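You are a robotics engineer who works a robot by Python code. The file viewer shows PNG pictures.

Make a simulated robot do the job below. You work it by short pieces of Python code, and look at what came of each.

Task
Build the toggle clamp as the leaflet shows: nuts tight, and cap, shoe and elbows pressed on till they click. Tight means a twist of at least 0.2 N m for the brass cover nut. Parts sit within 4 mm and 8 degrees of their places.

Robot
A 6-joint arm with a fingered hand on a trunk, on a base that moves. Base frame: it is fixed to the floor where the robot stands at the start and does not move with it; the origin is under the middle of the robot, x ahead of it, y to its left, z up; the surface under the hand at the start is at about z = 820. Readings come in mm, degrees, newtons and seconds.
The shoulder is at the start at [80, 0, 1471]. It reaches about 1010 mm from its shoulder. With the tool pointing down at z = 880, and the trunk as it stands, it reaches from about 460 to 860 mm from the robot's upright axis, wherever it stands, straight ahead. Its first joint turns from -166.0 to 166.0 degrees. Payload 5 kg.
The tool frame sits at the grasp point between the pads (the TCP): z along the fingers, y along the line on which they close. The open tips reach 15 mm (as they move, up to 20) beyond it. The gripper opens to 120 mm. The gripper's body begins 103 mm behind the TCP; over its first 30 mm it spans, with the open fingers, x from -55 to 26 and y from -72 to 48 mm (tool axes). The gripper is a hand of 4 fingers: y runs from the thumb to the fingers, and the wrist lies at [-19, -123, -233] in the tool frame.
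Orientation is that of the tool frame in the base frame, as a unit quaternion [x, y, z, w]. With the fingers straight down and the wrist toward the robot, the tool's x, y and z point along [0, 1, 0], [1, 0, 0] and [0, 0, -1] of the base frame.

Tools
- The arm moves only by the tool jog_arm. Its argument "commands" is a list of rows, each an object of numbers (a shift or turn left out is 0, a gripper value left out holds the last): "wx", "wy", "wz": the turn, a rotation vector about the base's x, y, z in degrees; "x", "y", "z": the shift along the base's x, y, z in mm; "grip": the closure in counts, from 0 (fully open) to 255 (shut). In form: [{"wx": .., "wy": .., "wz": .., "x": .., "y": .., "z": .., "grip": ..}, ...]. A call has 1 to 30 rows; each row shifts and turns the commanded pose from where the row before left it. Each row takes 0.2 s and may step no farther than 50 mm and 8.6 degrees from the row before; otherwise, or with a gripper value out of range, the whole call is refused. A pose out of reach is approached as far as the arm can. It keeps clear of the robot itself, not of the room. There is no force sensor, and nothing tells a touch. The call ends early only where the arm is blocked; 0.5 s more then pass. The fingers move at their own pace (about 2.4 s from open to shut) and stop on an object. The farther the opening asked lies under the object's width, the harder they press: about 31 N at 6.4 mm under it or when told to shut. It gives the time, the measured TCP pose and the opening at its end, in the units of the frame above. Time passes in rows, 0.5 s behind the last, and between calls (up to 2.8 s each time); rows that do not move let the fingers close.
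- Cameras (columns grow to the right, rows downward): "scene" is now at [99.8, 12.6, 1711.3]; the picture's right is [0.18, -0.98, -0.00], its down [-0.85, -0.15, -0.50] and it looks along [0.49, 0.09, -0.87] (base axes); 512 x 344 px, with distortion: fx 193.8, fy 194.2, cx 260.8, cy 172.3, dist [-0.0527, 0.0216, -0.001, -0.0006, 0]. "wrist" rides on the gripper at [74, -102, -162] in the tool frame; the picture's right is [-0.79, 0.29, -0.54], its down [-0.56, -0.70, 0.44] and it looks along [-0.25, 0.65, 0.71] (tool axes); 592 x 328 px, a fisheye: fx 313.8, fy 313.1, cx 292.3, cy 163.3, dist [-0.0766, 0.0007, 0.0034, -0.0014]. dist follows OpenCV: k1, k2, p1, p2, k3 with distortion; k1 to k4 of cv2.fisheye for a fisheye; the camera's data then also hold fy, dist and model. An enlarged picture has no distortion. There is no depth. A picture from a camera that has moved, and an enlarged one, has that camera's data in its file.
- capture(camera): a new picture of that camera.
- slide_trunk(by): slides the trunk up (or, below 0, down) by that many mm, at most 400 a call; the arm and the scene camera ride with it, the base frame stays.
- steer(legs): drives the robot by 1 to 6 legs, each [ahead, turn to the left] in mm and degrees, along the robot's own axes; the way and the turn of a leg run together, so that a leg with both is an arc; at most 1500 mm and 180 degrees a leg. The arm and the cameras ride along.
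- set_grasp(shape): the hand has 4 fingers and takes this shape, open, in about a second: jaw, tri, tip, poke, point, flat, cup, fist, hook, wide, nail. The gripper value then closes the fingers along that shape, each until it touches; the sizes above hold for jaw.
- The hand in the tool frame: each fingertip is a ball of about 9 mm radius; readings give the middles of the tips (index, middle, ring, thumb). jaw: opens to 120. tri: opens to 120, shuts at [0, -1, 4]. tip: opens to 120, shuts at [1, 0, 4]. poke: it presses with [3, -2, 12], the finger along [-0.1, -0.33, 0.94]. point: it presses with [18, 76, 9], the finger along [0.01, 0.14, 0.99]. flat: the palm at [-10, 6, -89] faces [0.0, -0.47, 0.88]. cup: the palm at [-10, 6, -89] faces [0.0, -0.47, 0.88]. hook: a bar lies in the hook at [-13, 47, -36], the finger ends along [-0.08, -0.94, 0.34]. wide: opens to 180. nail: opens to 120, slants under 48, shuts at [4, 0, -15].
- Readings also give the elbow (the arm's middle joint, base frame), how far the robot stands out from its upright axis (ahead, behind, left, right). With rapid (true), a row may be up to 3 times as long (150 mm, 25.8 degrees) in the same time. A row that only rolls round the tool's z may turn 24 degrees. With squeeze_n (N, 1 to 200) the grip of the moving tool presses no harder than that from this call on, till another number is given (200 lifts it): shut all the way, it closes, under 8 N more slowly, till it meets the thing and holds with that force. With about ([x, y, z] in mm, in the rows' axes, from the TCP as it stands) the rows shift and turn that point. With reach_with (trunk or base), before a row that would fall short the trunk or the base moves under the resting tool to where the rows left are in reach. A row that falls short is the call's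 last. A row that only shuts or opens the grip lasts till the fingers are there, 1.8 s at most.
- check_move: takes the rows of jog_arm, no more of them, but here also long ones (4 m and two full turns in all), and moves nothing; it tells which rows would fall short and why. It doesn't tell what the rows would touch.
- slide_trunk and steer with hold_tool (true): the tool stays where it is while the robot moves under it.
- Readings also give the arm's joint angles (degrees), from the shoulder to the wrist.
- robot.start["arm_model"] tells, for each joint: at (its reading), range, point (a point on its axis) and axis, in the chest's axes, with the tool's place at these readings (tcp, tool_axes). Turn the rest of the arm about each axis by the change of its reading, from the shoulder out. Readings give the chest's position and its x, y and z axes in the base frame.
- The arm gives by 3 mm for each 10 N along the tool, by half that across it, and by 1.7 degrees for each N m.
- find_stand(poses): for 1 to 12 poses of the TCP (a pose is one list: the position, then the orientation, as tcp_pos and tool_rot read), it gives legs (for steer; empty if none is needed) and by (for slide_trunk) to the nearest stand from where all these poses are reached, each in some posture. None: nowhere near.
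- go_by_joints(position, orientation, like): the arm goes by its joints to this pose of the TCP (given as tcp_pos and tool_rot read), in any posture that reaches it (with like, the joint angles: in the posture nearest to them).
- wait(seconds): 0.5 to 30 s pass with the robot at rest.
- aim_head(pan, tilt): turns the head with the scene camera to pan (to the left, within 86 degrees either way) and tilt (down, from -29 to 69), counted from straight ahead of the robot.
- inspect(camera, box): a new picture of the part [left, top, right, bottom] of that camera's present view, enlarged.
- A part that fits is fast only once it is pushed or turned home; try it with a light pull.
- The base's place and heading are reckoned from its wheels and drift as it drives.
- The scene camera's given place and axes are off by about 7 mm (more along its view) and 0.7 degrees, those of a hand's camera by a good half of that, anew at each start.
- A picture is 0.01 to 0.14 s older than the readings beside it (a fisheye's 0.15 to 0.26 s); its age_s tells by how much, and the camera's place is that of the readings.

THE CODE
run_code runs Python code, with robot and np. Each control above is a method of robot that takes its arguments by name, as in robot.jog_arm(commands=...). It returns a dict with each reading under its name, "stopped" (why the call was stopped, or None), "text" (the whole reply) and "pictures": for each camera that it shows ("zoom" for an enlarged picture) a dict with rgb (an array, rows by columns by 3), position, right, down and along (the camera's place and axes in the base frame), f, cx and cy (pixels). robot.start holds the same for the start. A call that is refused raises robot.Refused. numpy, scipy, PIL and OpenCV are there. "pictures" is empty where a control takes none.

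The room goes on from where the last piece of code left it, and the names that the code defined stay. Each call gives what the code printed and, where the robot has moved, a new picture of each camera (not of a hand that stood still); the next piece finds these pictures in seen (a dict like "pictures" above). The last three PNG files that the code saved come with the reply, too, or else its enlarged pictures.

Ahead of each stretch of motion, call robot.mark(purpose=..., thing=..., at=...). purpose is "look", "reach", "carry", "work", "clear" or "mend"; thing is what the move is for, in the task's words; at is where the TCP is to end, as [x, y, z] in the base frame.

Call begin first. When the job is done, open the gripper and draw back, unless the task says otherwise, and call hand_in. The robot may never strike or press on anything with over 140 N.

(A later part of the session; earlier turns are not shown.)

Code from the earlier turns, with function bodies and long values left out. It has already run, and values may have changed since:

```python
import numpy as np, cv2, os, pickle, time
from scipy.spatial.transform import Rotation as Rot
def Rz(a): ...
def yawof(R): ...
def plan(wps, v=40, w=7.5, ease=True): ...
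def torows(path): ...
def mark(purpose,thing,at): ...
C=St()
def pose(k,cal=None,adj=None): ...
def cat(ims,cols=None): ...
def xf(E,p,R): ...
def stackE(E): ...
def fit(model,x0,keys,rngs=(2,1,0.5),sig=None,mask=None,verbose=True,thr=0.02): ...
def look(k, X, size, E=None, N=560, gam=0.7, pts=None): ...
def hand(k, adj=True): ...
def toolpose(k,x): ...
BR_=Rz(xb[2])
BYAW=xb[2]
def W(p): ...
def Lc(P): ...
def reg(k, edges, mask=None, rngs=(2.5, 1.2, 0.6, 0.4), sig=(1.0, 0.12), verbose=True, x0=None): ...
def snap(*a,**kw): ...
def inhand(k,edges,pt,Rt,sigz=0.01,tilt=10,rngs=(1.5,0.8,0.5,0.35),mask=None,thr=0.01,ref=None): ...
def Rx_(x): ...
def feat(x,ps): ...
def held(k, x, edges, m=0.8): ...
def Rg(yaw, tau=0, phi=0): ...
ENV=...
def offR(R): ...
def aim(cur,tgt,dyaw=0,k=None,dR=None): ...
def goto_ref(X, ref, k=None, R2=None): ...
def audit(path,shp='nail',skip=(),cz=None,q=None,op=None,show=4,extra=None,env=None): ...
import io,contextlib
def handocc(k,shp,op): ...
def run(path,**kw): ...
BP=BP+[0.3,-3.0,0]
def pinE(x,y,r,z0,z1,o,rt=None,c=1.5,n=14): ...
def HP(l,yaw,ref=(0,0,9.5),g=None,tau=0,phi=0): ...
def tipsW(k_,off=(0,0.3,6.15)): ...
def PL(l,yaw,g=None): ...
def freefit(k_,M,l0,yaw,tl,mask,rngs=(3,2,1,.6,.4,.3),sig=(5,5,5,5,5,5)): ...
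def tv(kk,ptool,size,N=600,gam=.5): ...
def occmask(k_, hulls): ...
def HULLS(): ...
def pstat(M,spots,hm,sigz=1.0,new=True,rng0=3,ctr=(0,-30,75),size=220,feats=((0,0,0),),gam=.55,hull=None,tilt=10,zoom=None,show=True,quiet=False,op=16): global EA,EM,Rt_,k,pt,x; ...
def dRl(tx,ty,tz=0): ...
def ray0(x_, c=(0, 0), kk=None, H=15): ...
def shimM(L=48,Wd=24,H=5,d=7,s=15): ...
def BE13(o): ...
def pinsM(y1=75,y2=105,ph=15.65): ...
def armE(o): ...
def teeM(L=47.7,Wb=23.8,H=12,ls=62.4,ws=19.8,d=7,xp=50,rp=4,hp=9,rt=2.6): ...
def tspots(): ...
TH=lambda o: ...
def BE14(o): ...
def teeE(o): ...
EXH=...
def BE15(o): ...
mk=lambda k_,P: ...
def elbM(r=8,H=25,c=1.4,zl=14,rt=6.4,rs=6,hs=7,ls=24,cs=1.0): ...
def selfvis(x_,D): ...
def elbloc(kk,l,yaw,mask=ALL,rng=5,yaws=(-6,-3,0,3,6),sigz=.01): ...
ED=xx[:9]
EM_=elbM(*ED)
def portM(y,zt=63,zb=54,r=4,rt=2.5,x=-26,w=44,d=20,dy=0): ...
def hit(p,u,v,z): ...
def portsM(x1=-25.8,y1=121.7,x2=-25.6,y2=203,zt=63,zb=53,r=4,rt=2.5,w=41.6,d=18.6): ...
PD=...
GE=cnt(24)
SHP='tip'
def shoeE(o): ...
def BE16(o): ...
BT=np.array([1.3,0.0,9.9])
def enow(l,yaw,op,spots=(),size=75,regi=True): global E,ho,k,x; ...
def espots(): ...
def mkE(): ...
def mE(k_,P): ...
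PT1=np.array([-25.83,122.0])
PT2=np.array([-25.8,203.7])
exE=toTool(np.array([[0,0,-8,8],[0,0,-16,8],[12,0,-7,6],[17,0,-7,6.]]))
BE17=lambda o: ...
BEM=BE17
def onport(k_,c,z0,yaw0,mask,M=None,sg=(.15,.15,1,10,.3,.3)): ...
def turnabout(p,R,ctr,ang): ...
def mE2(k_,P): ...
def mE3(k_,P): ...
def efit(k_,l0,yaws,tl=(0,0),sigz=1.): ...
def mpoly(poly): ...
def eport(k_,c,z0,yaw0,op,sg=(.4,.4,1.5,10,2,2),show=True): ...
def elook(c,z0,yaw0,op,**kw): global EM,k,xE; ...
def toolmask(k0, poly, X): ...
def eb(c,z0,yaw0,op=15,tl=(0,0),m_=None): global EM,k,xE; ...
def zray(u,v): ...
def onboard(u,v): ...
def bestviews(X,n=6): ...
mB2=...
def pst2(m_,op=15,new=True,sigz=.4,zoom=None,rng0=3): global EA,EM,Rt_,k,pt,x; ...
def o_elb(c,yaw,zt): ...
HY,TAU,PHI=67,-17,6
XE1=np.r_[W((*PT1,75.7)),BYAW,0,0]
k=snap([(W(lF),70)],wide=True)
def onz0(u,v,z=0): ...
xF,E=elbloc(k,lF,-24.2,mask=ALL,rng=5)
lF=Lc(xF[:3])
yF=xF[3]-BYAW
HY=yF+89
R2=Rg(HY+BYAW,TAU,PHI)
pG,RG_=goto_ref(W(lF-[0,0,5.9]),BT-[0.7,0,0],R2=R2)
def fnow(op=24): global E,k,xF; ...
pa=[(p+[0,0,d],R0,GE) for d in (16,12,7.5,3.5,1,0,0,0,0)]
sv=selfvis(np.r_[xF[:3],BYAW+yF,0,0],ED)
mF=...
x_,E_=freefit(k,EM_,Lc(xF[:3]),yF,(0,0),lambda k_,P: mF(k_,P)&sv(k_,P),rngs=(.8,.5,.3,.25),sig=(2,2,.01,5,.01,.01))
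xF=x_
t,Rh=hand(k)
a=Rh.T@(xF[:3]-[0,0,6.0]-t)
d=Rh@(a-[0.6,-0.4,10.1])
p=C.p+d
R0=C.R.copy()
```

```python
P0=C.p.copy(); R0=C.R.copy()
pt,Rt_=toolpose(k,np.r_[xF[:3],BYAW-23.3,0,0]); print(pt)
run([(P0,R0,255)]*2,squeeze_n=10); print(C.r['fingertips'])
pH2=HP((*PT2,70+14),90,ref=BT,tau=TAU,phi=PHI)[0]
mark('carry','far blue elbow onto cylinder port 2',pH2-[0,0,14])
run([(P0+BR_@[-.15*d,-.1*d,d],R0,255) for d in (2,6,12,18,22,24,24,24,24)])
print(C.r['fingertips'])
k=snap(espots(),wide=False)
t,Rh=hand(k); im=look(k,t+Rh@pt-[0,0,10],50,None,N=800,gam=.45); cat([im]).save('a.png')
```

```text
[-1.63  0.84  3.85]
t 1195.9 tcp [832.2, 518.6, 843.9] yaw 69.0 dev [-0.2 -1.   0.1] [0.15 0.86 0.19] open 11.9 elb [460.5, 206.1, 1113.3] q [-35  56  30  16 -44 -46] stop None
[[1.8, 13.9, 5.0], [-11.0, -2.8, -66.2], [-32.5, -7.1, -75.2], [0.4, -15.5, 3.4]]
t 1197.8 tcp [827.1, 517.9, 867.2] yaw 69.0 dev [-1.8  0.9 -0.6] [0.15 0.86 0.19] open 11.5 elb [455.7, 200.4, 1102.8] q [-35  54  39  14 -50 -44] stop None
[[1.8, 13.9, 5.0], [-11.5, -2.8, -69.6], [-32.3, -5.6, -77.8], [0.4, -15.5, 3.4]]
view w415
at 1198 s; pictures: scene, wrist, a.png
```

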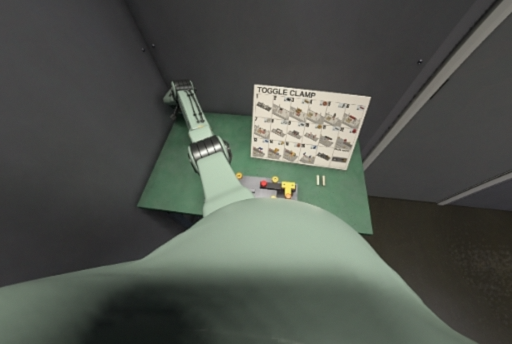

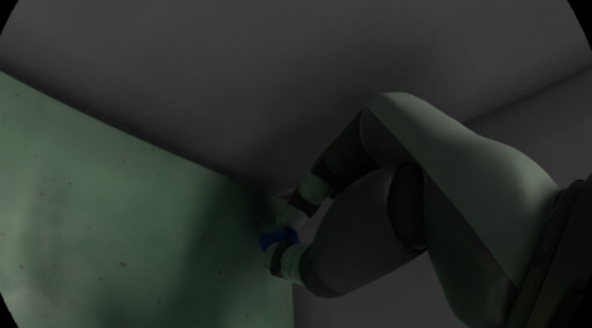

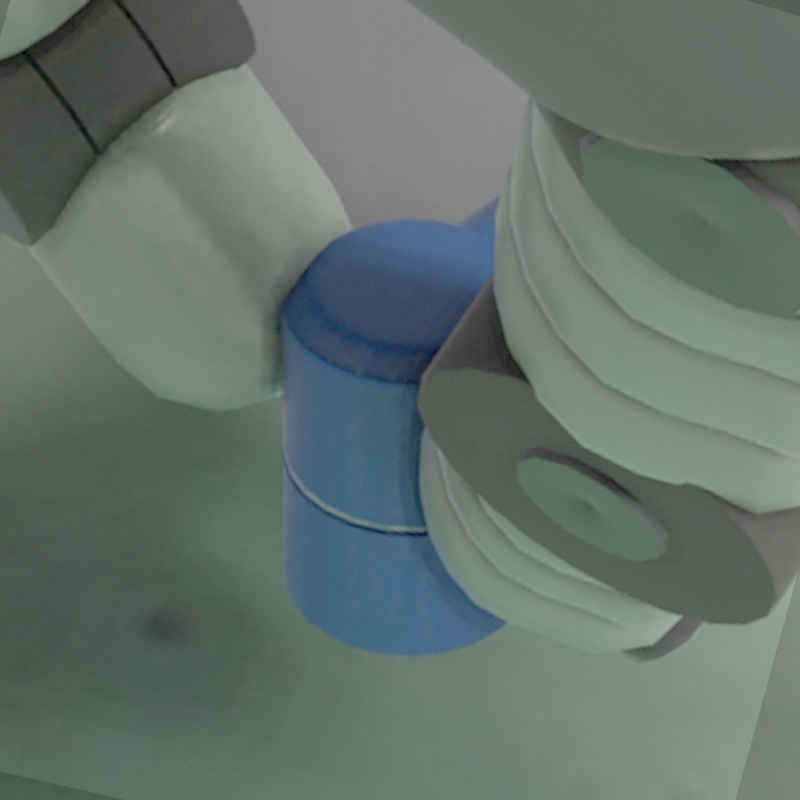

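```python
mG=toolmask(k,[(262,320),(300,260),(360,205),(470,195),(492,188),(490,280),(412,375),(412,500),(440,575),(495,620),(480,665),(400,675),(300,650),(262,560)],None)
pt0,Rt0=pt.copy(),Rt_.copy()
x,pt,Rt_,EA=inhand(k,EM_,pt,Rt_,sigz=.4,mask=mG,rngs=(1.2,.8,.5,.3,.25))
print(pt-pt0,np.degrees(Rot.from_matrix(Rt_@Rt0.T).as_rotvec()))
P,T=stackE(EA); m=mG(k,P); cat([look(k,x[:3]-[0,0,10],50,[(P[m],T[m])],N=800,gam=.45)]).save('a.png')
ENV.pop('elbowF',None)
pE,RE,_=PL((*PT2,76+15),0); print(Lc(pE),yawof(RE)-BYAW)
w1=PL((300,400,95),-20); w2=PL((40,235,118),-3)
pa=plan([w1,w2,(pE+[4,2,9],RE,None),(pE,RE,None)],v=30)
print(exE[:3])
exF=np.array([[*(pt+Rt_@np.array(v)),r] for v,r in [((0,0,-8),8.5),((0,0,-16),9.5),((16,0,-7),6.5)]])
q=audit(pa,'tip',op=12,extra=exF,show=6)
audit([PL((*PT2,z),0) for z in (91,85,76,70)],'tip',op=12,skip=('port2',),show=6,q=q)
```

```text
x [829.75 516.88 864.38 -21.04   1.78  -1.24] sd [0.36 0.18 0.3  0.81 0.36 0.36]
  w415 75/160 med 0.05
  tool [-1.3  -0.69  3.42] local [359.04 442.72  47.97] yaw -23.85 tilt [ 1.78 -1.24]
[ 0.33 -1.53 -0.44] [-1.89 -0.54  1.06]
[-24.37 204.01  93.58] 90.04548246077441
[[ 7.5  -0.96  9.52  8.  ]
 [ 9.94 -0.97 17.14  8.  ]
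 [-4.23 -0.7  12.23  6.  ]]
margins [128.9  64.9   7.  131.3   8.7 117.8] err 0.01 max step [ 1.1  4.  10.7  1.9  8.   1.3]
rows 18 [(2.5, 'part', 'port2', 17), (13.5, 'part', 'cyl', 17), (22.0, 'index', 'lwall', 0), (31.3, 'part', 'table', 0), (31.7, 'ring', 'wall', 0), (45.7, 'thumb', 'elb1', 17)]
margins [138.7  62.5   7.1 131.5  10.3 115.4] err 0.00 max step [0.  1.  0.9 0.2 1.6 1. ]
rows 4 [(0.1, 'thumb', 'cyl', 3), (36.6, 'thumb', 'elb1', 3), (41.1, 'thumb', 'base', 3), (46.0, 'thumb', 'port1', 3), (52.1, 'thumb', 'table', 3), (54.3, 'thumb', 'nutNL', 3)]
at 1198 s; pictures: a.png
```

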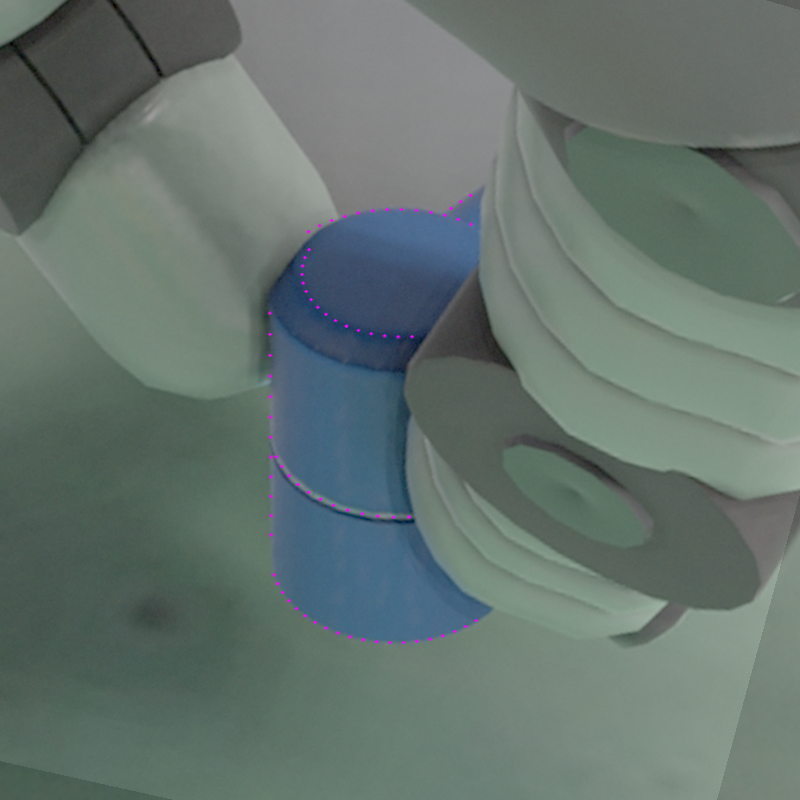

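```python
pE,RE,_=PL((*PT2,76+17),0)
pa=plan([w1,w2,(pE+[4,2,9],RE,None),(pE,RE,None)],v=30)
tx=robot.check_move(commands=torows(pa))['text']; print(tx[:200])
assert 'every row is in reach' in tx
run(pa+[pa[-1]]*3)
def elbE(c,zt,yaw=0):
    def f(o):
        Q=Rz(yaw); c3=np.array([c[0],c[1],zt]); return xf(EM_(Q.T@(o-c3)),c3,Q)
    return f
EXH.append((XE1,EM_,1.0,lambda L:(np.abs(L[:,1]-122)<9)&(L[:,0]>-35)&(L[:,0]<-2)&(L[:,2]>62.6)))
MSP=[(W((-25.8,203.7,55)),70),(W((-25.8,165,45)),130),(W((-25.8,122,62)),70),(W((-52,100,62)),55),(W((28,100,62)),55)]
k=snap(espots()+MSP,wide=True)
ho=handocc(k,SHP,12); P,T=stackE(xf(BEM(Lc(pose(k)[0])),BP,BR_)); m=ho(k,P)
cat([look(k,W((-25.8,180,60)),220,[(P[m],T[m])],N=900,gam=.5),look(k,W((-25.8,203.7,66)),70,[(P[m],T[m])],N=900,gam=.5)]).save('a.png')
```

```text
every row is in reach
fingertips at the last pose, as now bent (base frame): [[457.0, 272.0, 908.0], [451.0, 251.0, 981.0], [470.0, 249.0, 996.0], [460.0, 243.0, 908.0]]
t 1202.4 tcp [457.4, 258.8, 911.1] yaw 92.7 dev [-1.1 -0.8 -0.8] [-0.03  0.74 -0.13] open 12.4 elb [194.8, 14.4, 899.3] q [ -25   -1  140   33 -106  -54] stop None
view w416
at 1202 s; pictures: scene, wrist, a.png
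```

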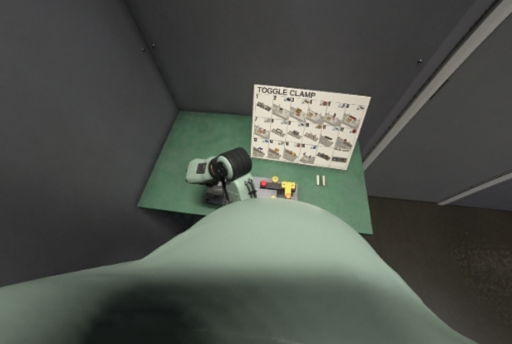

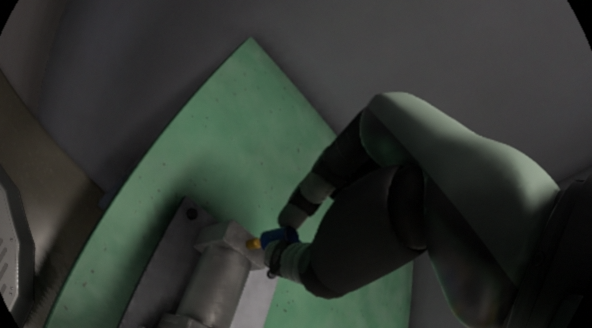

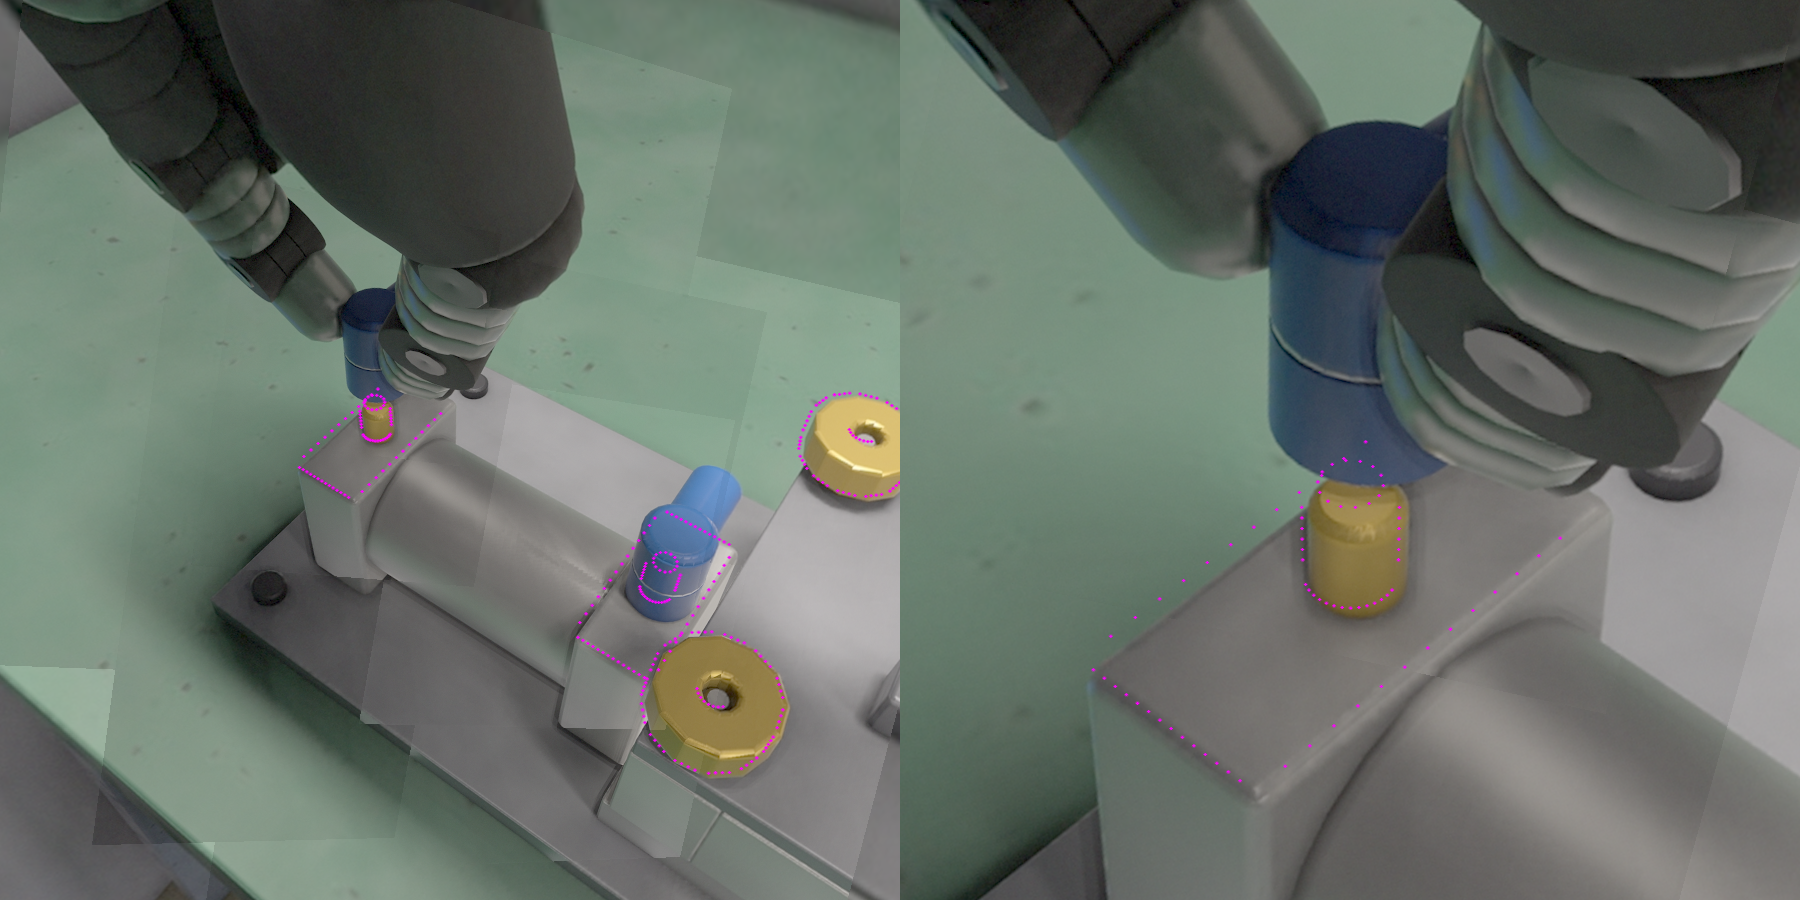

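```python
pst2(mG,op=12,new=False,rng0=3); print(ray0(x,PT2,H=24.18))
x1=eport(k,PT1,75.7,0,12,show=False)
```

```text
x [0.06 0.86 0.73 0.01 0.04 0.14] sd [0.19 0.19 0.21 0.05 0.07 0.03]
  w416 217/1344 med 0.07
x [459.8  260.31 908.99   0.85   0.99   1.35] sd [0.07 0.08 0.01 0.79 0.35 0.27]
  w416 75/160 med 0.05
  tool [-1.2  -0.17  3.17] local [-23.06 204.62  92.58] yaw -1.96 tilt [0.99 1.35]
top,bottom [[-23.06, 204.62, 92.58], [-23.61, 205.06, 68.41]] change [ 0.1   0.52 -0.24] [-0.4   0.42  2.2 ] hand-cmd [ 2.95  0.56 -0.58] tilt local [1.05 1.3 ] open 12.4 [2.1, 13.6, 5.1] [0.5, -14.4, 2.5]
[-25.47 203.34  70.91]
x [460.79 177.77 892.12   4.    -0.65  -0.04] sd [0.22 0.08 0.32 0.23 0.41 0.31]
  w416 108/160 med 0.04
  local [-26.12 122.13  75.71] yaw 1.19 tilt [-0.65 -0.  ]
  bottom [[-26.11 121.85  51.53]] on axis [-25.81 121.92  51.07]
at 1202 s; pictures: a.png
```

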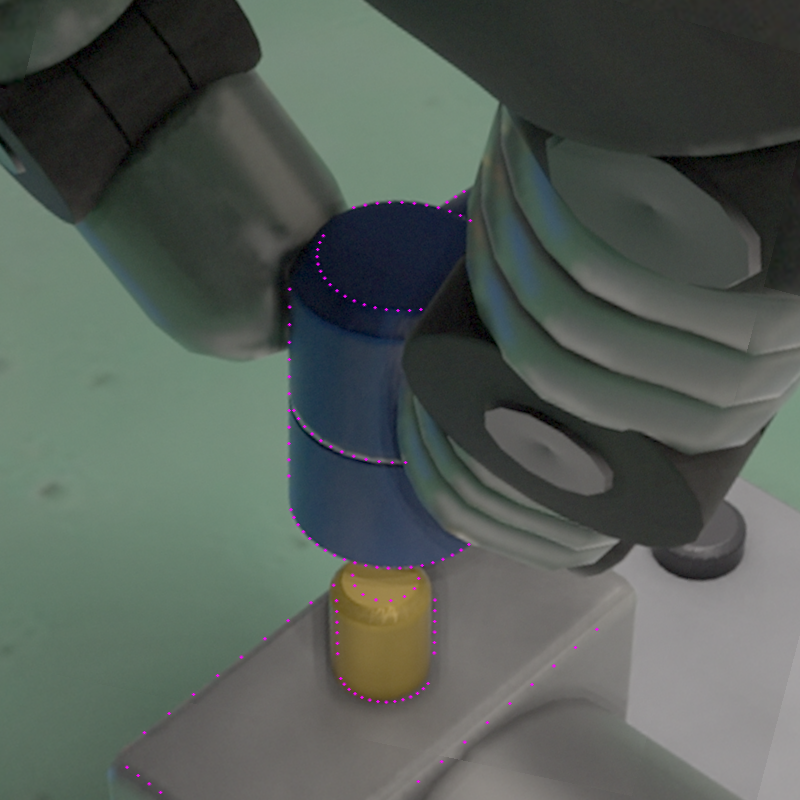

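```python
def m_p2(x_,kk):
    o=Lc(pose(kk)[0]); return xf(pinE(x_[0],x_[1],x_[3],51.89+x_[2],62.23+x_[2],o,2.59),BP,BR_)
def mp2(kk,P):
    return (Lc(P)[:,2]<60.5) if kk=='w416' else np.ones(len(P),bool)
for ks in (['w416'],['w385','w392','w393','w396','w410'],['w416','w385','w392','w393','w396','w410']):
    x2=fit(m_p2,[*PT2,0,3.88],ks,rngs=(1,.6,.4,.3),sig=[2,2,.3 if len(ks)>1 else .01,.3],mask=mp2)
# free-depth fits of the held elbows
def depthfree(kk,m_,p_,R_):
    t,Rh=hand(kk); o=pose(kk)[0]
    with contextlib.redirect_stdout(io.StringIO()): x_,p2,R2,_=inhand(kk,EM_,p_,R_,sigz=5,mask=m_,rngs=(.6,.4,.3,.25,.25))
    g=p2+R2@[0,0,-6.3]; print(kk,'grip pt free depth',g.round(2),'given',(p_+R_@[0,0,-6.3]).round(2))
Rn=hand('w406')[1].T@Rx_(np.r_[0,0,0,2.79,.38,-.53])
for kk in ('w404','w405','w406'): depthfree(kk,mB2,np.array([-.9,-.46,3.7]),Rn)
for kk in ('w415','w416'): depthfree(kk,mG,pt,Rt_)
```

```text
x [-25.64 204.37   0.     4.03] sd [0.09 0.09 0.01 0.05]
  w416 26/40 med 0.02
x [-25.89 204.11  -0.22   3.92] sd [0.13 0.22 0.2  0.03]
  w385 35/40 med 0.02; w392 36/40 med 0.05; w393 36/40 med 0.09; w396 35/40 med 0.07; w410 35/40 med 0.05
x [-25.85 204.17  -0.26   3.94] sd [0.09 0.15 0.14 0.03]
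  w416 25/40 med 0.10; w385 35/40 med 0.02; w392 36/40 med 0.05; w393 36/40 med 0.10; w396 35/40 med 0.06; w410 35/40 med 0.04
w404 grip pt free depth [ 0.18 -0.27 10.3 ] given [ 0.32 -0.59  9.88]
w405 grip pt free depth [ 0.33 -0.51  9.91] given [ 0.32 -0.59  9.88]
w406 grip pt free depth [ 0.2  -0.51 10.08] given [ 0.32 -0.59  9.88]
w415 grip pt free depth [ 0.42 -0.73  9.54] given [ 0.56 -0.47  9.22]
w416 grip pt free depth [ 0.77 -0.78  8.68] given [ 0.56 -0.47  9.22]
at 1202 s; pictures: none, as the robot has not moved
```

```python
PT2=(-25.8,204.2); PD=np.array(PD,float); PD[2:4]=PT2
cur=feat(x,[[0,0,-24.18]])[0]
p,R=aim(cur,(PT2[0],PT2[1],64.0),dR=dRl(-0.6,-1.5,1.6)); print(p-C.p)
run(plan([(p,R,None)],v=2)+[(p,R,255)]*3)
pst2(mG,op=12,rng0=1.5); print(ray0(x,PT2,H=24.18))
```

```text
[-2.7  -0.78 -4.41]
t 1203.8 tcp [454.1, 259.3, 907.6] yaw 94.6 dev [-1.7  0.5  0.1] [-0.19  0.79  0.09] open 12.3 elb [189.8, 9.2, 900.2] q [ -26   -1  140   32 -105  -56] stop None
view w417
x [ 0.45 -0.49  0.72  0.19  0.02  0.12] sd [0.17 0.21 0.26 0.06 0.07 0.04]
  w417 202/1344 med 0.06
x [455.17 259.61 905.55   2.66  -1.62  -1.03] sd [0.06 0.09 0.01 0.74 0.38 0.24]
  w417 76/160 med 0.04
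  tool [-0.78 -0.07  3.08] local [-27.71 204.15  89.13] yaw -0.15 tilt [-1.62 -1.03]
top,bottom [[-27.71, 204.15, 89.13], [-27.31, 203.44, 64.97]] change [ 0.41  0.1  -0.1 ] [ 2.08 -0.86 -0.54] hand-cmd [1.55 0.55 0.38] tilt local [-1.67 -0.94] open 12.3 [2.1, 13.6, 5.1] [0.5, -14.4, 2.5]
[-26.13 204.55  63.39]
at 1204 s; pictures: scene, wrist, a.png
```

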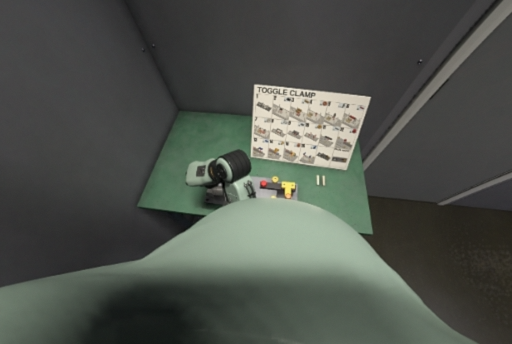

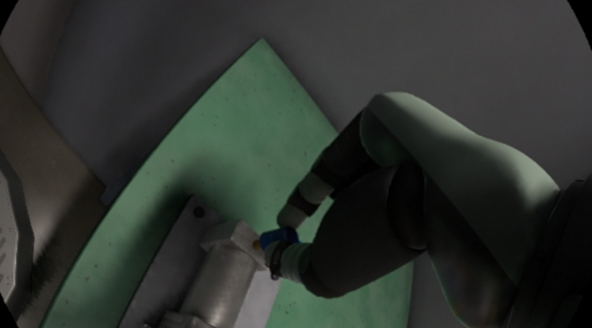

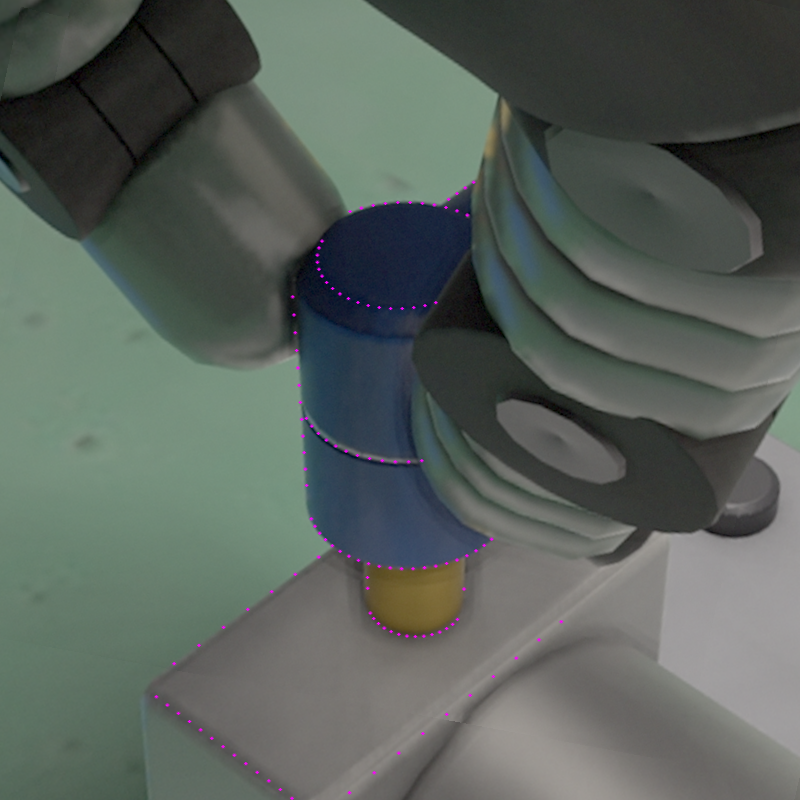

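```python
def ov2(kk,p_,R_,N=600,size=40):
    im=tv(kk,(0,0,12),size,N=N); t,Rh=hand(kk); o=pose(kk)[0]; X=t+Rh@np.array([0,0,12.]); a=X-o; a/=np.linalg.norm(a); r_=np.cross(a,-Rh[:,2]); r_/=np.linalg.norm(r_); d=np.cross(a,r_); res=size/N
    Q=Rh@R_; c=t+Rh@p_; P,_=stackE(xf(EM_(Q.T@(o-c)),c,Q)); P=P[mG(kk,P)]
    v=P-o; Y=o+v*(((X-o)@a)/(v@a))[:,None]-X
    for u,w in np.stack([Y@r_,Y@d],-1)/res+(N-1)/2: cv2.circle(im,(int(u*16),int(w*16)),14,(255,0,255),-1,cv2.LINE_AA,4)
    return im
x416=np.array([459.8,260.31,908.99,0.85,0.99,1.35]); pA,RA=toolpose('w416',x416)
cat([ov2('w415',pA,RA),ov2('w416',pA,RA),ov2('w417',pA,RA)]).save('a.png')
```

```text
at 1204 s; pictures: a.png
```

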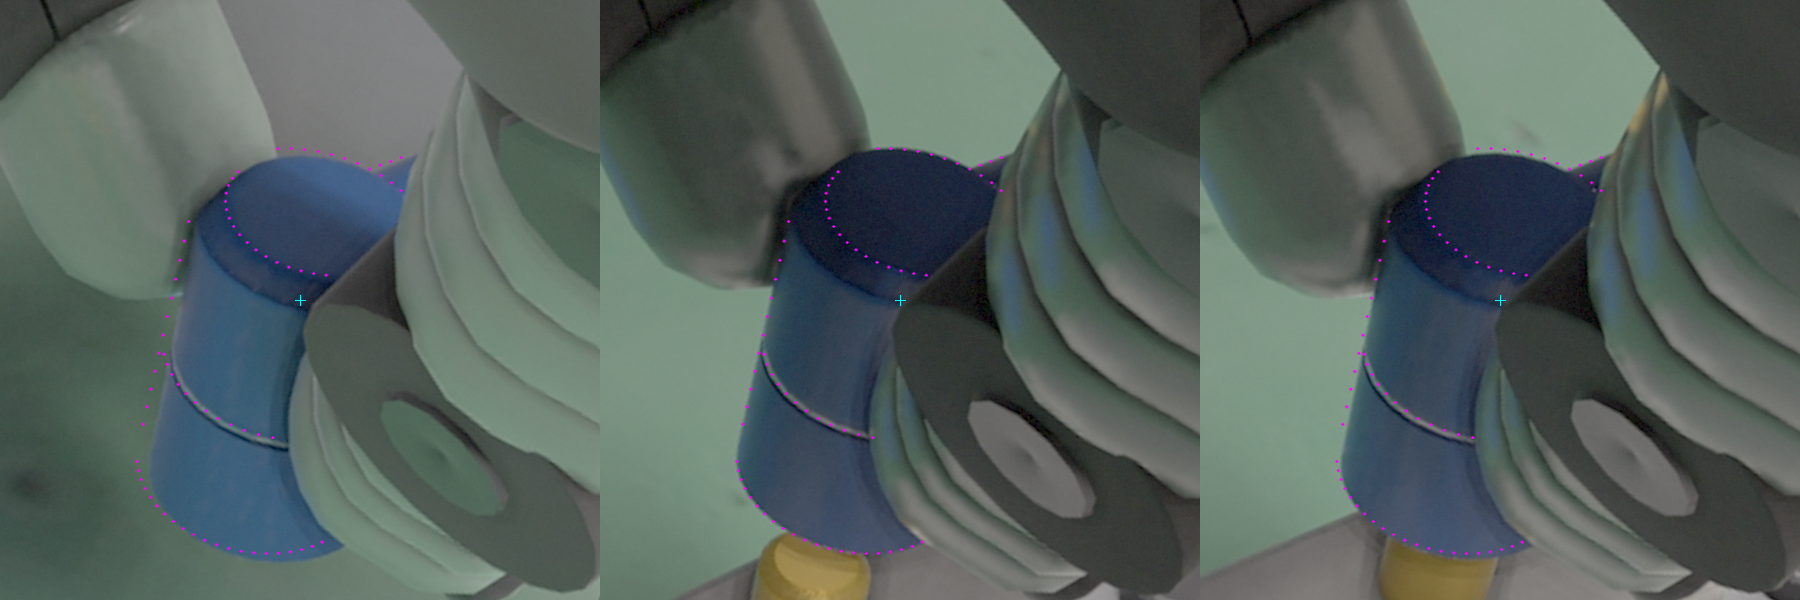

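```python
for zs in (0,0.6):
    o=pose(k)[0]; t,Rh=hand(k); dr=Rh.T@(t+Rh@pA-o); dr/=np.linalg.norm(dr)
    x_,p_,R_,E_=inhand(k,EM_,pA+dr*zs/dr[2],RA,sigz=.01,mask=mG,rngs=(.7,.4,.3,.25),tilt=.4)
    print(feat(x_,[[0,0,0],[0,0,-24.18]]).round(2),(p_+R_@[0,0,-6.3]).round(2),ray0(x_,PT2,H=24.18))
x,pt,Rt_=x_,p_,R_
```

```text
x [455.34 259.14 905.56   4.39   0.07  -0.46] sd [0.06 0.08 0.01 0.66 0.29 0.23]
  w417 78/160 med 0.04
  tool [-0.91 -0.56  3.07] local [-27.57 203.66  89.15] yaw 1.58 tilt [ 0.07 -0.46]
[[-27.57 203.66  89.15]
 [-27.38 203.69  64.97]] [ 0.8  -0.9   9.13] [-26.28 204.71  63.51]
x [455.66 259.52 905.08   4.6    0.04  -0.45] sd [0.06 0.08 0.01 0.66 0.29 0.22]
  w417 77/160 med 0.05
  tool [-1.11 -0.23  3.65] local [-27.23 204.03  88.67] yaw 1.79 tilt [ 0.04 -0.45]
[[-27.23 204.03  88.67]
 [-27.04 204.04  64.49]] [ 0.6  -0.58  9.7 ] [-26.3  204.73  63.51]
at 1204 s; pictures: none, as the robot has not moved
```

```python
p=C.p+BR_@[1.2,0.15,-1.3]; R1=C.R.copy()
run([(p,R1,255)]*4)
def pst3(m_,c,op=12,tilt=.5):
    global k,x,pt,Rt_
    k=snap(espots()+MSP,wide=True); pt0=pt.copy()
    with contextlib.redirect_stdout(io.StringIO()): x,p_,R_,EA=inhand(k,EM_,pt,Rt_,sigz=.1,mask=m_,rngs=(1,.6,.4,.3),tilt=tilt)
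    hd=held(k,x,EM_); oc=occmask(k,HULLS()); ho=handocc(k,SHP,op); mk=lambda k_,P: hd(k_,P)&oc(k_,P)&ho(k_,P)
    EM=reg(k,BEM,mask=mk,rngs=(2,1.2,.8,.5,.3),sig=(2,.15))
    x,pt,Rt_,EA=inhand(k,EM_,p_,R_,sigz=.01,mask=m_,rngs=(.4,.3,.25),tilt=tilt)
    print('top,bottom',feat(x,[[0,0,0],[0,0,-24.18]]).round(2).tolist(),'change',pt-pt0,'hand-cmd',hand(k)[0]-C.p-offR(C.R),'ray',ray0(x,c,H=24.18),C.r['fingertips'][0],C.r['fingertips'][3])
    P,T=stackE(EM); m=mk(k,P); Pa,Ta=stackE(EA); ma=m_(k,Pa); EE=[(P[m],T[m]),(Pa[ma],Ta[ma])]
    cat([look(k,W((c[0],c[1],68)),60,EE,N=800,gam=.55)]).save('a.png')
pst3(mG,PT2)
```

```text
t 1204.7 tcp [456.5, 258.4, 905.6] yaw 94.7 dev [-0.5 -0.6 -0.6] [-0.22  1.01  0.21] open 12.3 elb [189.8, 9.2, 900.2] q [ -26   -1  140   32 -105  -56] stop None
view w418
x [-0.75 -0.4   1.03  0.26  0.06  0.09] sd [0.17 0.22 0.27 0.06 0.07 0.04]
  w418 199/1344 med 0.07
x [456.88 260.04 903.81   4.1   -0.48  -0.6 ] sd [0.06 0.08 0.01 0.66 0.3  0.22]
  w418 78/160 med 0.03
  tool [-1.07 -0.12  3.62] local [-25.99 204.49  87.4 ] yaw 1.29 tilt [-0.48 -0.6 ]
top,bottom [[-25.99, 204.49, 87.4], [-25.75, 204.28, 63.22]] change [ 0.04  0.12 -0.02] hand-cmd [1.62 0.76 0.4 ] ray [-25.81 204.21  63.31] [2.1, 13.6, 5.1] [0.5, -14.4, 2.5]
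at 1205 s; pictures: scene, wrist, a.png
```

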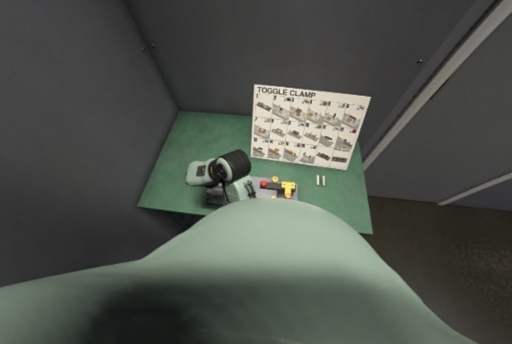

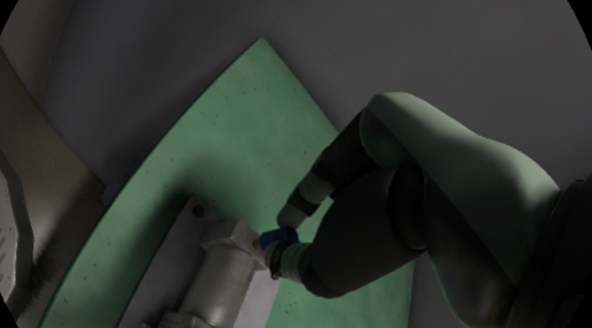

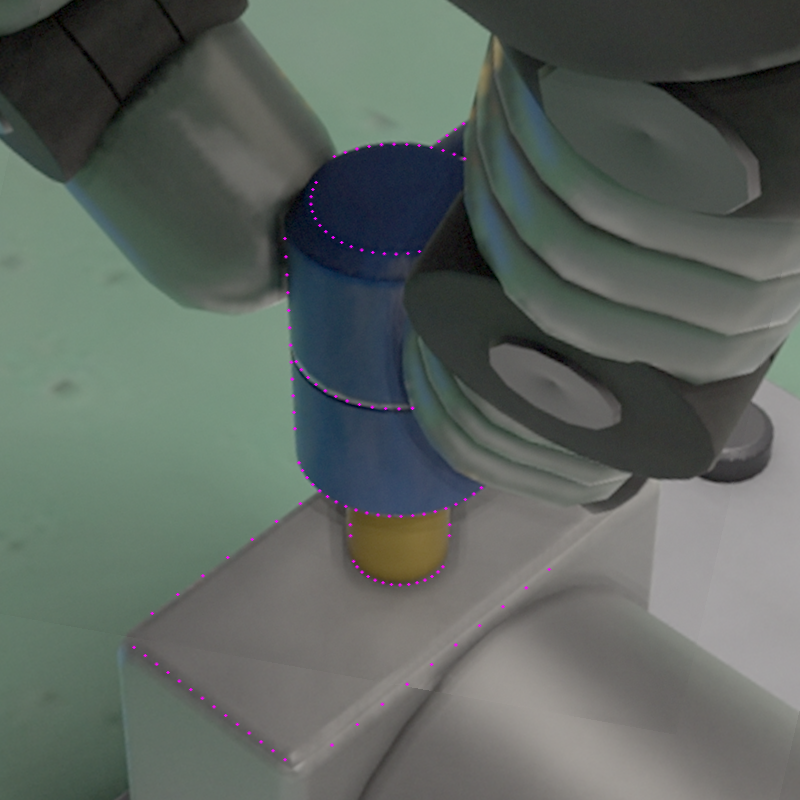

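```python
p1=C.p.copy()
run([(p1-[0,0,d],R1,255) for d in (0.8,1.8,3,4.2,5,5,5,5)])
pst3(mG,PT2)
```

```text
t 1206.4 tcp [454.0, 258.3, 901.2] yaw 94.7 dev [-3.  -0.7 -0. ] [-0.22  1.01  0.21] open 12.1 elb [185.6, 9.8, 901.1] q [ -26   -2  139   32 -104  -57] stop None
view w419
x [ 0.71 -0.91  0.42  0.26  0.04  0.12] sd [0.16 0.22 0.29 0.06 0.08 0.04]
  w419 187/1344 med 0.07
x [457.3  259.93 898.36   3.07  -0.95  -0.21] sd [0.06 0.08 0.01 0.71 0.29 0.24]
  w419 77/160 med 0.04
  tool [-1.07  0.16  3.61] local [-25.58 204.36  81.95] yaw 0.26 tilt [-0.95 -0.21]
top,bottom [[-25.58, 204.36, 81.95], [-25.51, 203.96, 57.77]] change [ 0.    0.27 -0.02] hand-cmd [ 2.08  0.38 -0.09] ray [-25.54 203.93  57.82] [2.1, 13.6, 5.1] [0.5, -14.4, 2.5]
at 1206 s; pictures: scene, wrist, a.png
```

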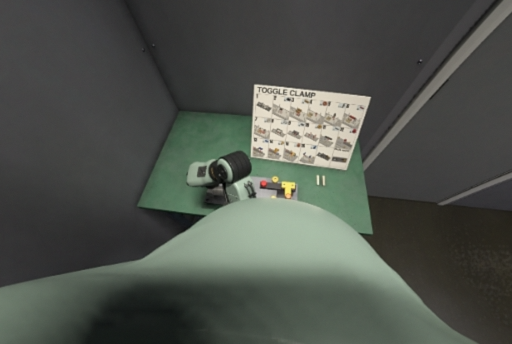

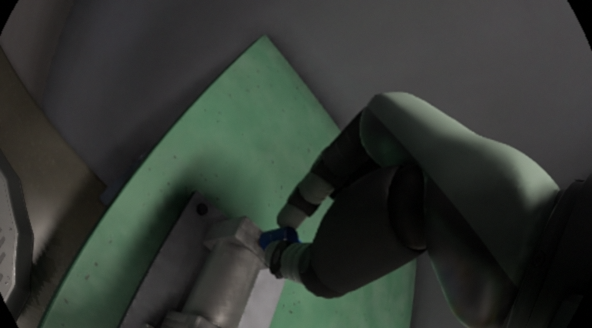

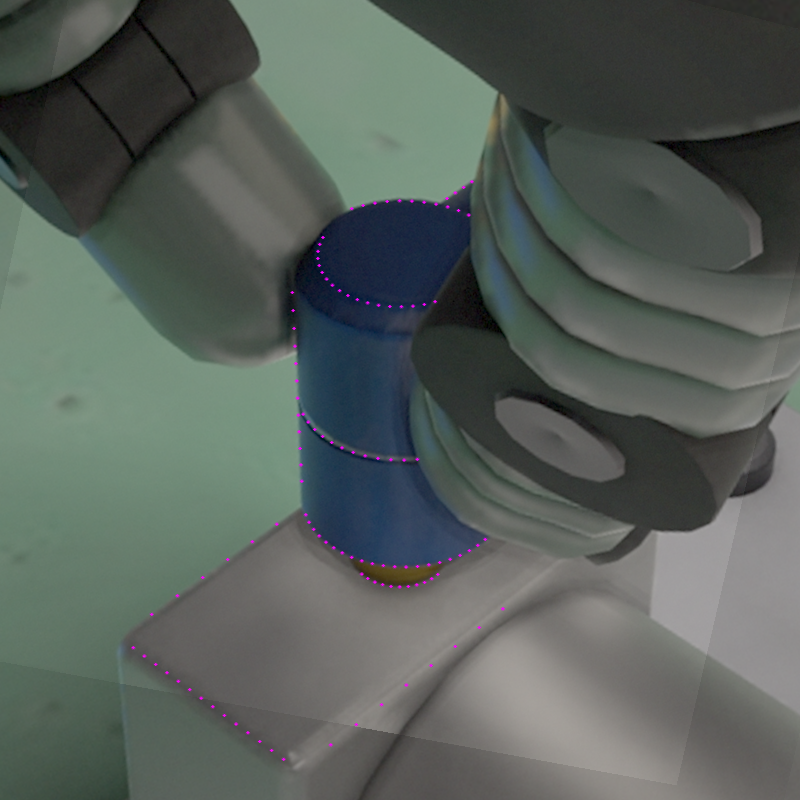

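```python
P2=C.p+BR_@[-0.2,0.15,-6.4]; R1=C.R.copy()
mark('work','press far blue elbow home on port 2',P2)
run([(P2+[0,0,d],R1,255) for d in (5.3,3.8,2.3,1,.3,0,0,0,0)])
pst3(mG,PT2)
```

```text
t 1208.3 tcp [455.8, 258.8, 895.1] yaw 94.8 dev [-1.  -0.3  0.3] [-0.12  0.9   0.33] open 12.1 elb [182.0, 8.8, 900.2] q [ -26   -3  139   32 -103  -57] stop None
view w420
x [-0.04 -0.65 -0.09  0.36  0.01  0.04] sd [0.16 0.21 0.27 0.06 0.07 0.04]
  w420 179/1344 med 0.06
x [456.94 260.06 892.99   3.02  -0.33  -1.15] sd [0.06 0.08 0.01 0.7  0.31 0.25]
  w420 75/160 med 0.05
  tool [-0.68  0.09  3.49] local [-25.93 204.5   76.57] yaw 0.20 tilt [-0.33 -1.15]
top,bottom [[-25.93, 204.5, 76.57], [-25.45, 204.34, 52.4]] change [ 0.38 -0.07 -0.12] hand-cmd [2.31 0.5  0.94] ray [-25.71 204.1   52.74] [2.1, 13.6, 5.1] [1.3, -15.3, 3.6]
at 1208 s; pictures: scene, wrist, a.png
```

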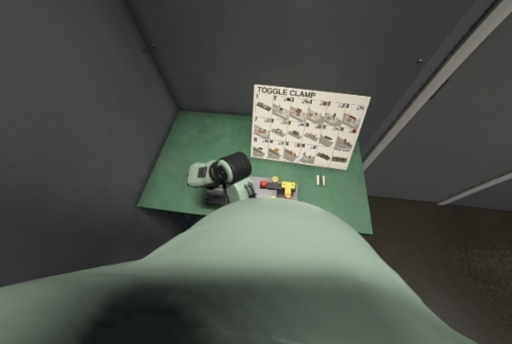

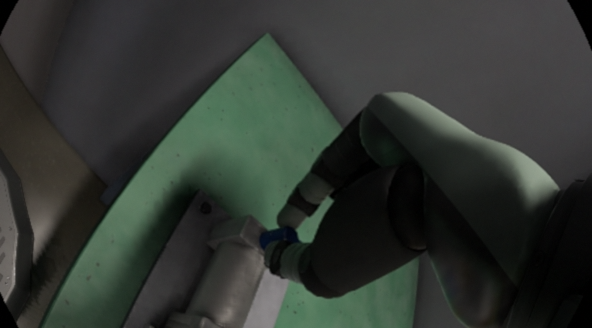

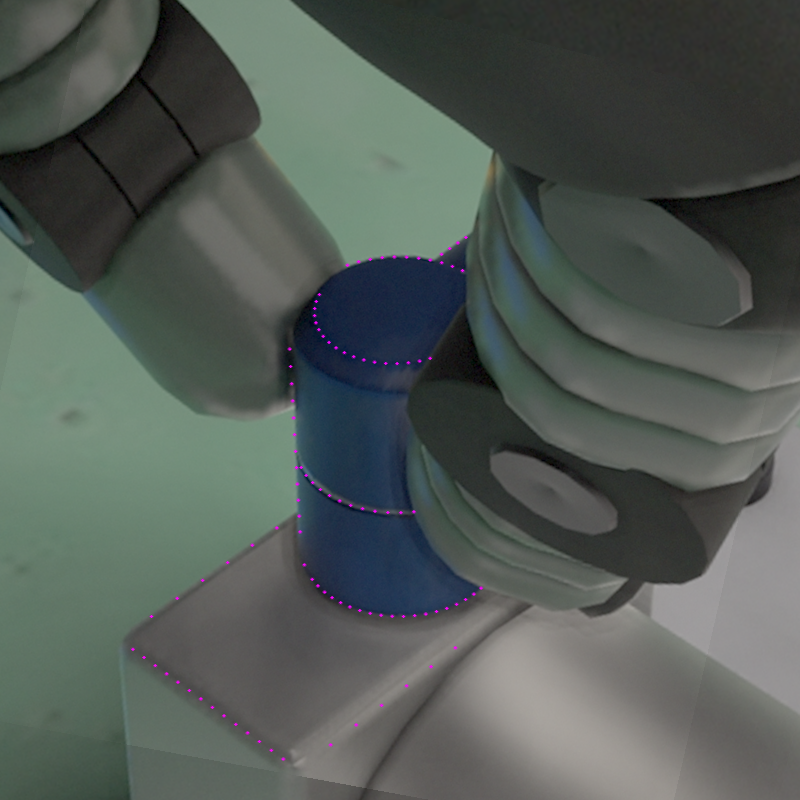

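```python
run([(P2+BR_@[-.08*d,0,-d],R1,255) for d in (1.4,3,4.6,6.2,7.2,7.2,7.2,7.2,7.2)])
mAll2=toolmask('w420',[(275,340),(330,255),(440,225),(462,228),(462,305),(402,395),(402,500),(430,560),(470,590),(440,650),(290,630),(278,520)],None)
eb(PT2,75.7,0,m_=mAll2); print(hand(k)[0]-C.p-offR(C.R))
```

```text
t 1210.2 tcp [455.5, 258.4, 893.8] yaw 94.7 dev [-0.7 -0.7  6.2] [0.16 0.56 0.13] open 12.7 elb [181.7, 5.7, 901.8] q [ -26   -3  138   32 -102  -58] stop None
view w421
x [-0.6  -0.46 -0.69  0.33 -0.05  0.1 ] sd [0.15 0.2  0.27 0.06 0.07 0.04]
  w421 173/1344 med 0.06
x [457.02 259.79 892.8    3.33   0.68  -1.26] sd [0.24 0.26 0.3  1.07 0.38 0.31]
  w421 63/160 med 0.05
  local [-25.86 204.23  76.39] yaw 0.51 tilt [ 0.62 -1.29]
  bottom [[-25.32 204.49  52.21]] on axis [-25.72 204.11  52.73] ring [-25.78 204.18  76.64]
tips rel [[-1.2, 14.0, -9.1], [1.3, -13.7, -8.7]] hand z [-27.77 204.08  77.62] [2.1, 13.2, 4.9] [0.0, -14.5, 3.3]
[2.69 0.39 6.03]
at 1210 s; pictures: scene, wrist, a.png
```

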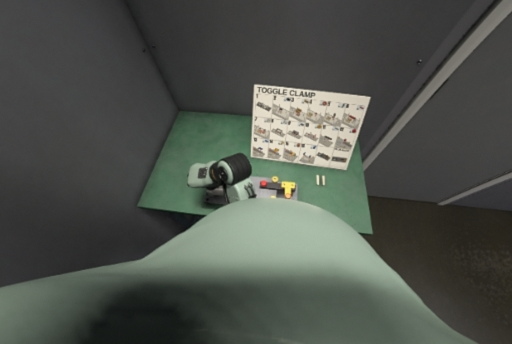

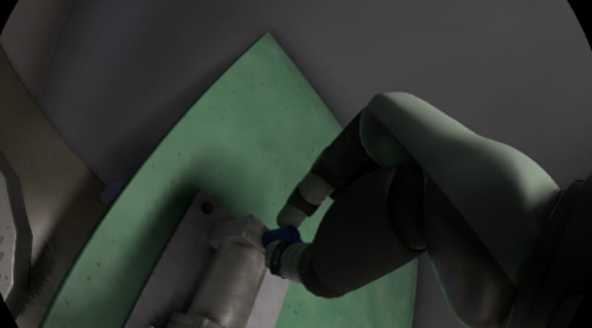

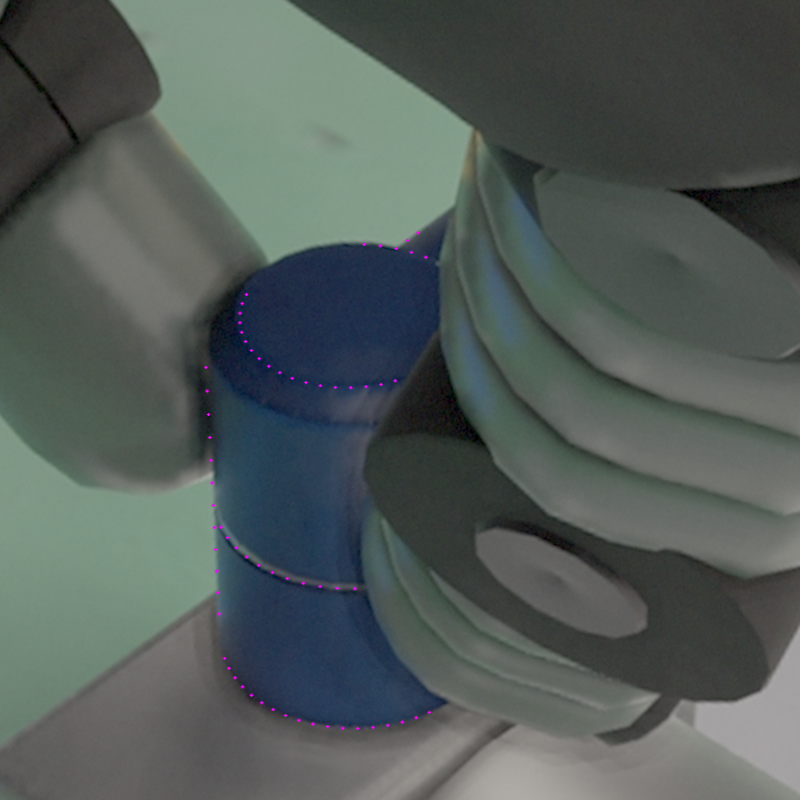

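```python
for kk in ('w419','w420','w421'):
    x1=eport(kk,PT1,75.7,1,12,show=False)
ims=[]
for kk in ('w420','w421'):
    P,T=stackE(xf(BEM(Lc(pose(kk)[0])),BP,BR_)); m=handocc(kk,SHP,12)(kk,P)
    ims.append(look(kk,W((-25.8,204.2,56)),60,[(P[m],T[m])],N=800,gam=.45))
cat(ims).save('a.png')
```

```text
x [460.77 177.69 892.36   4.15  -0.35   0.22] sd [0.22 0.08 0.3  0.21 0.39 0.31]
  w419 118/160 med 0.04
  local [-26.15 122.05  75.95] yaw 1.34 tilt [-0.34  0.24]
  bottom [[-26.25 121.9   51.77]] on axis [-25.83 122.01  51.19]
x [460.87 177.76 892.27   4.06  -0.86   0.05] sd [0.23 0.09 0.29 0.22 0.41 0.28]
  w420 118/160 med 0.05
  local [-26.04 122.11  75.85] yaw 1.25 tilt [-0.86  0.09]
  bottom [[-26.07 121.75  51.68]] on axis [-25.79 121.82  51.29]
x [461.   177.62 892.11   4.1    0.27  -0.  ] sd [0.23 0.08 0.28 0.21 0.4  0.29]
  w421 116/160 med 0.04
  local [-25.91 121.97  75.7 ] yaw 1.29 tilt [ 0.27 -0.02]
  bottom [[-25.91 122.08  51.52]] on axis [-25.85 122.1   51.45]
at 1210 s; pictures: a.png
```

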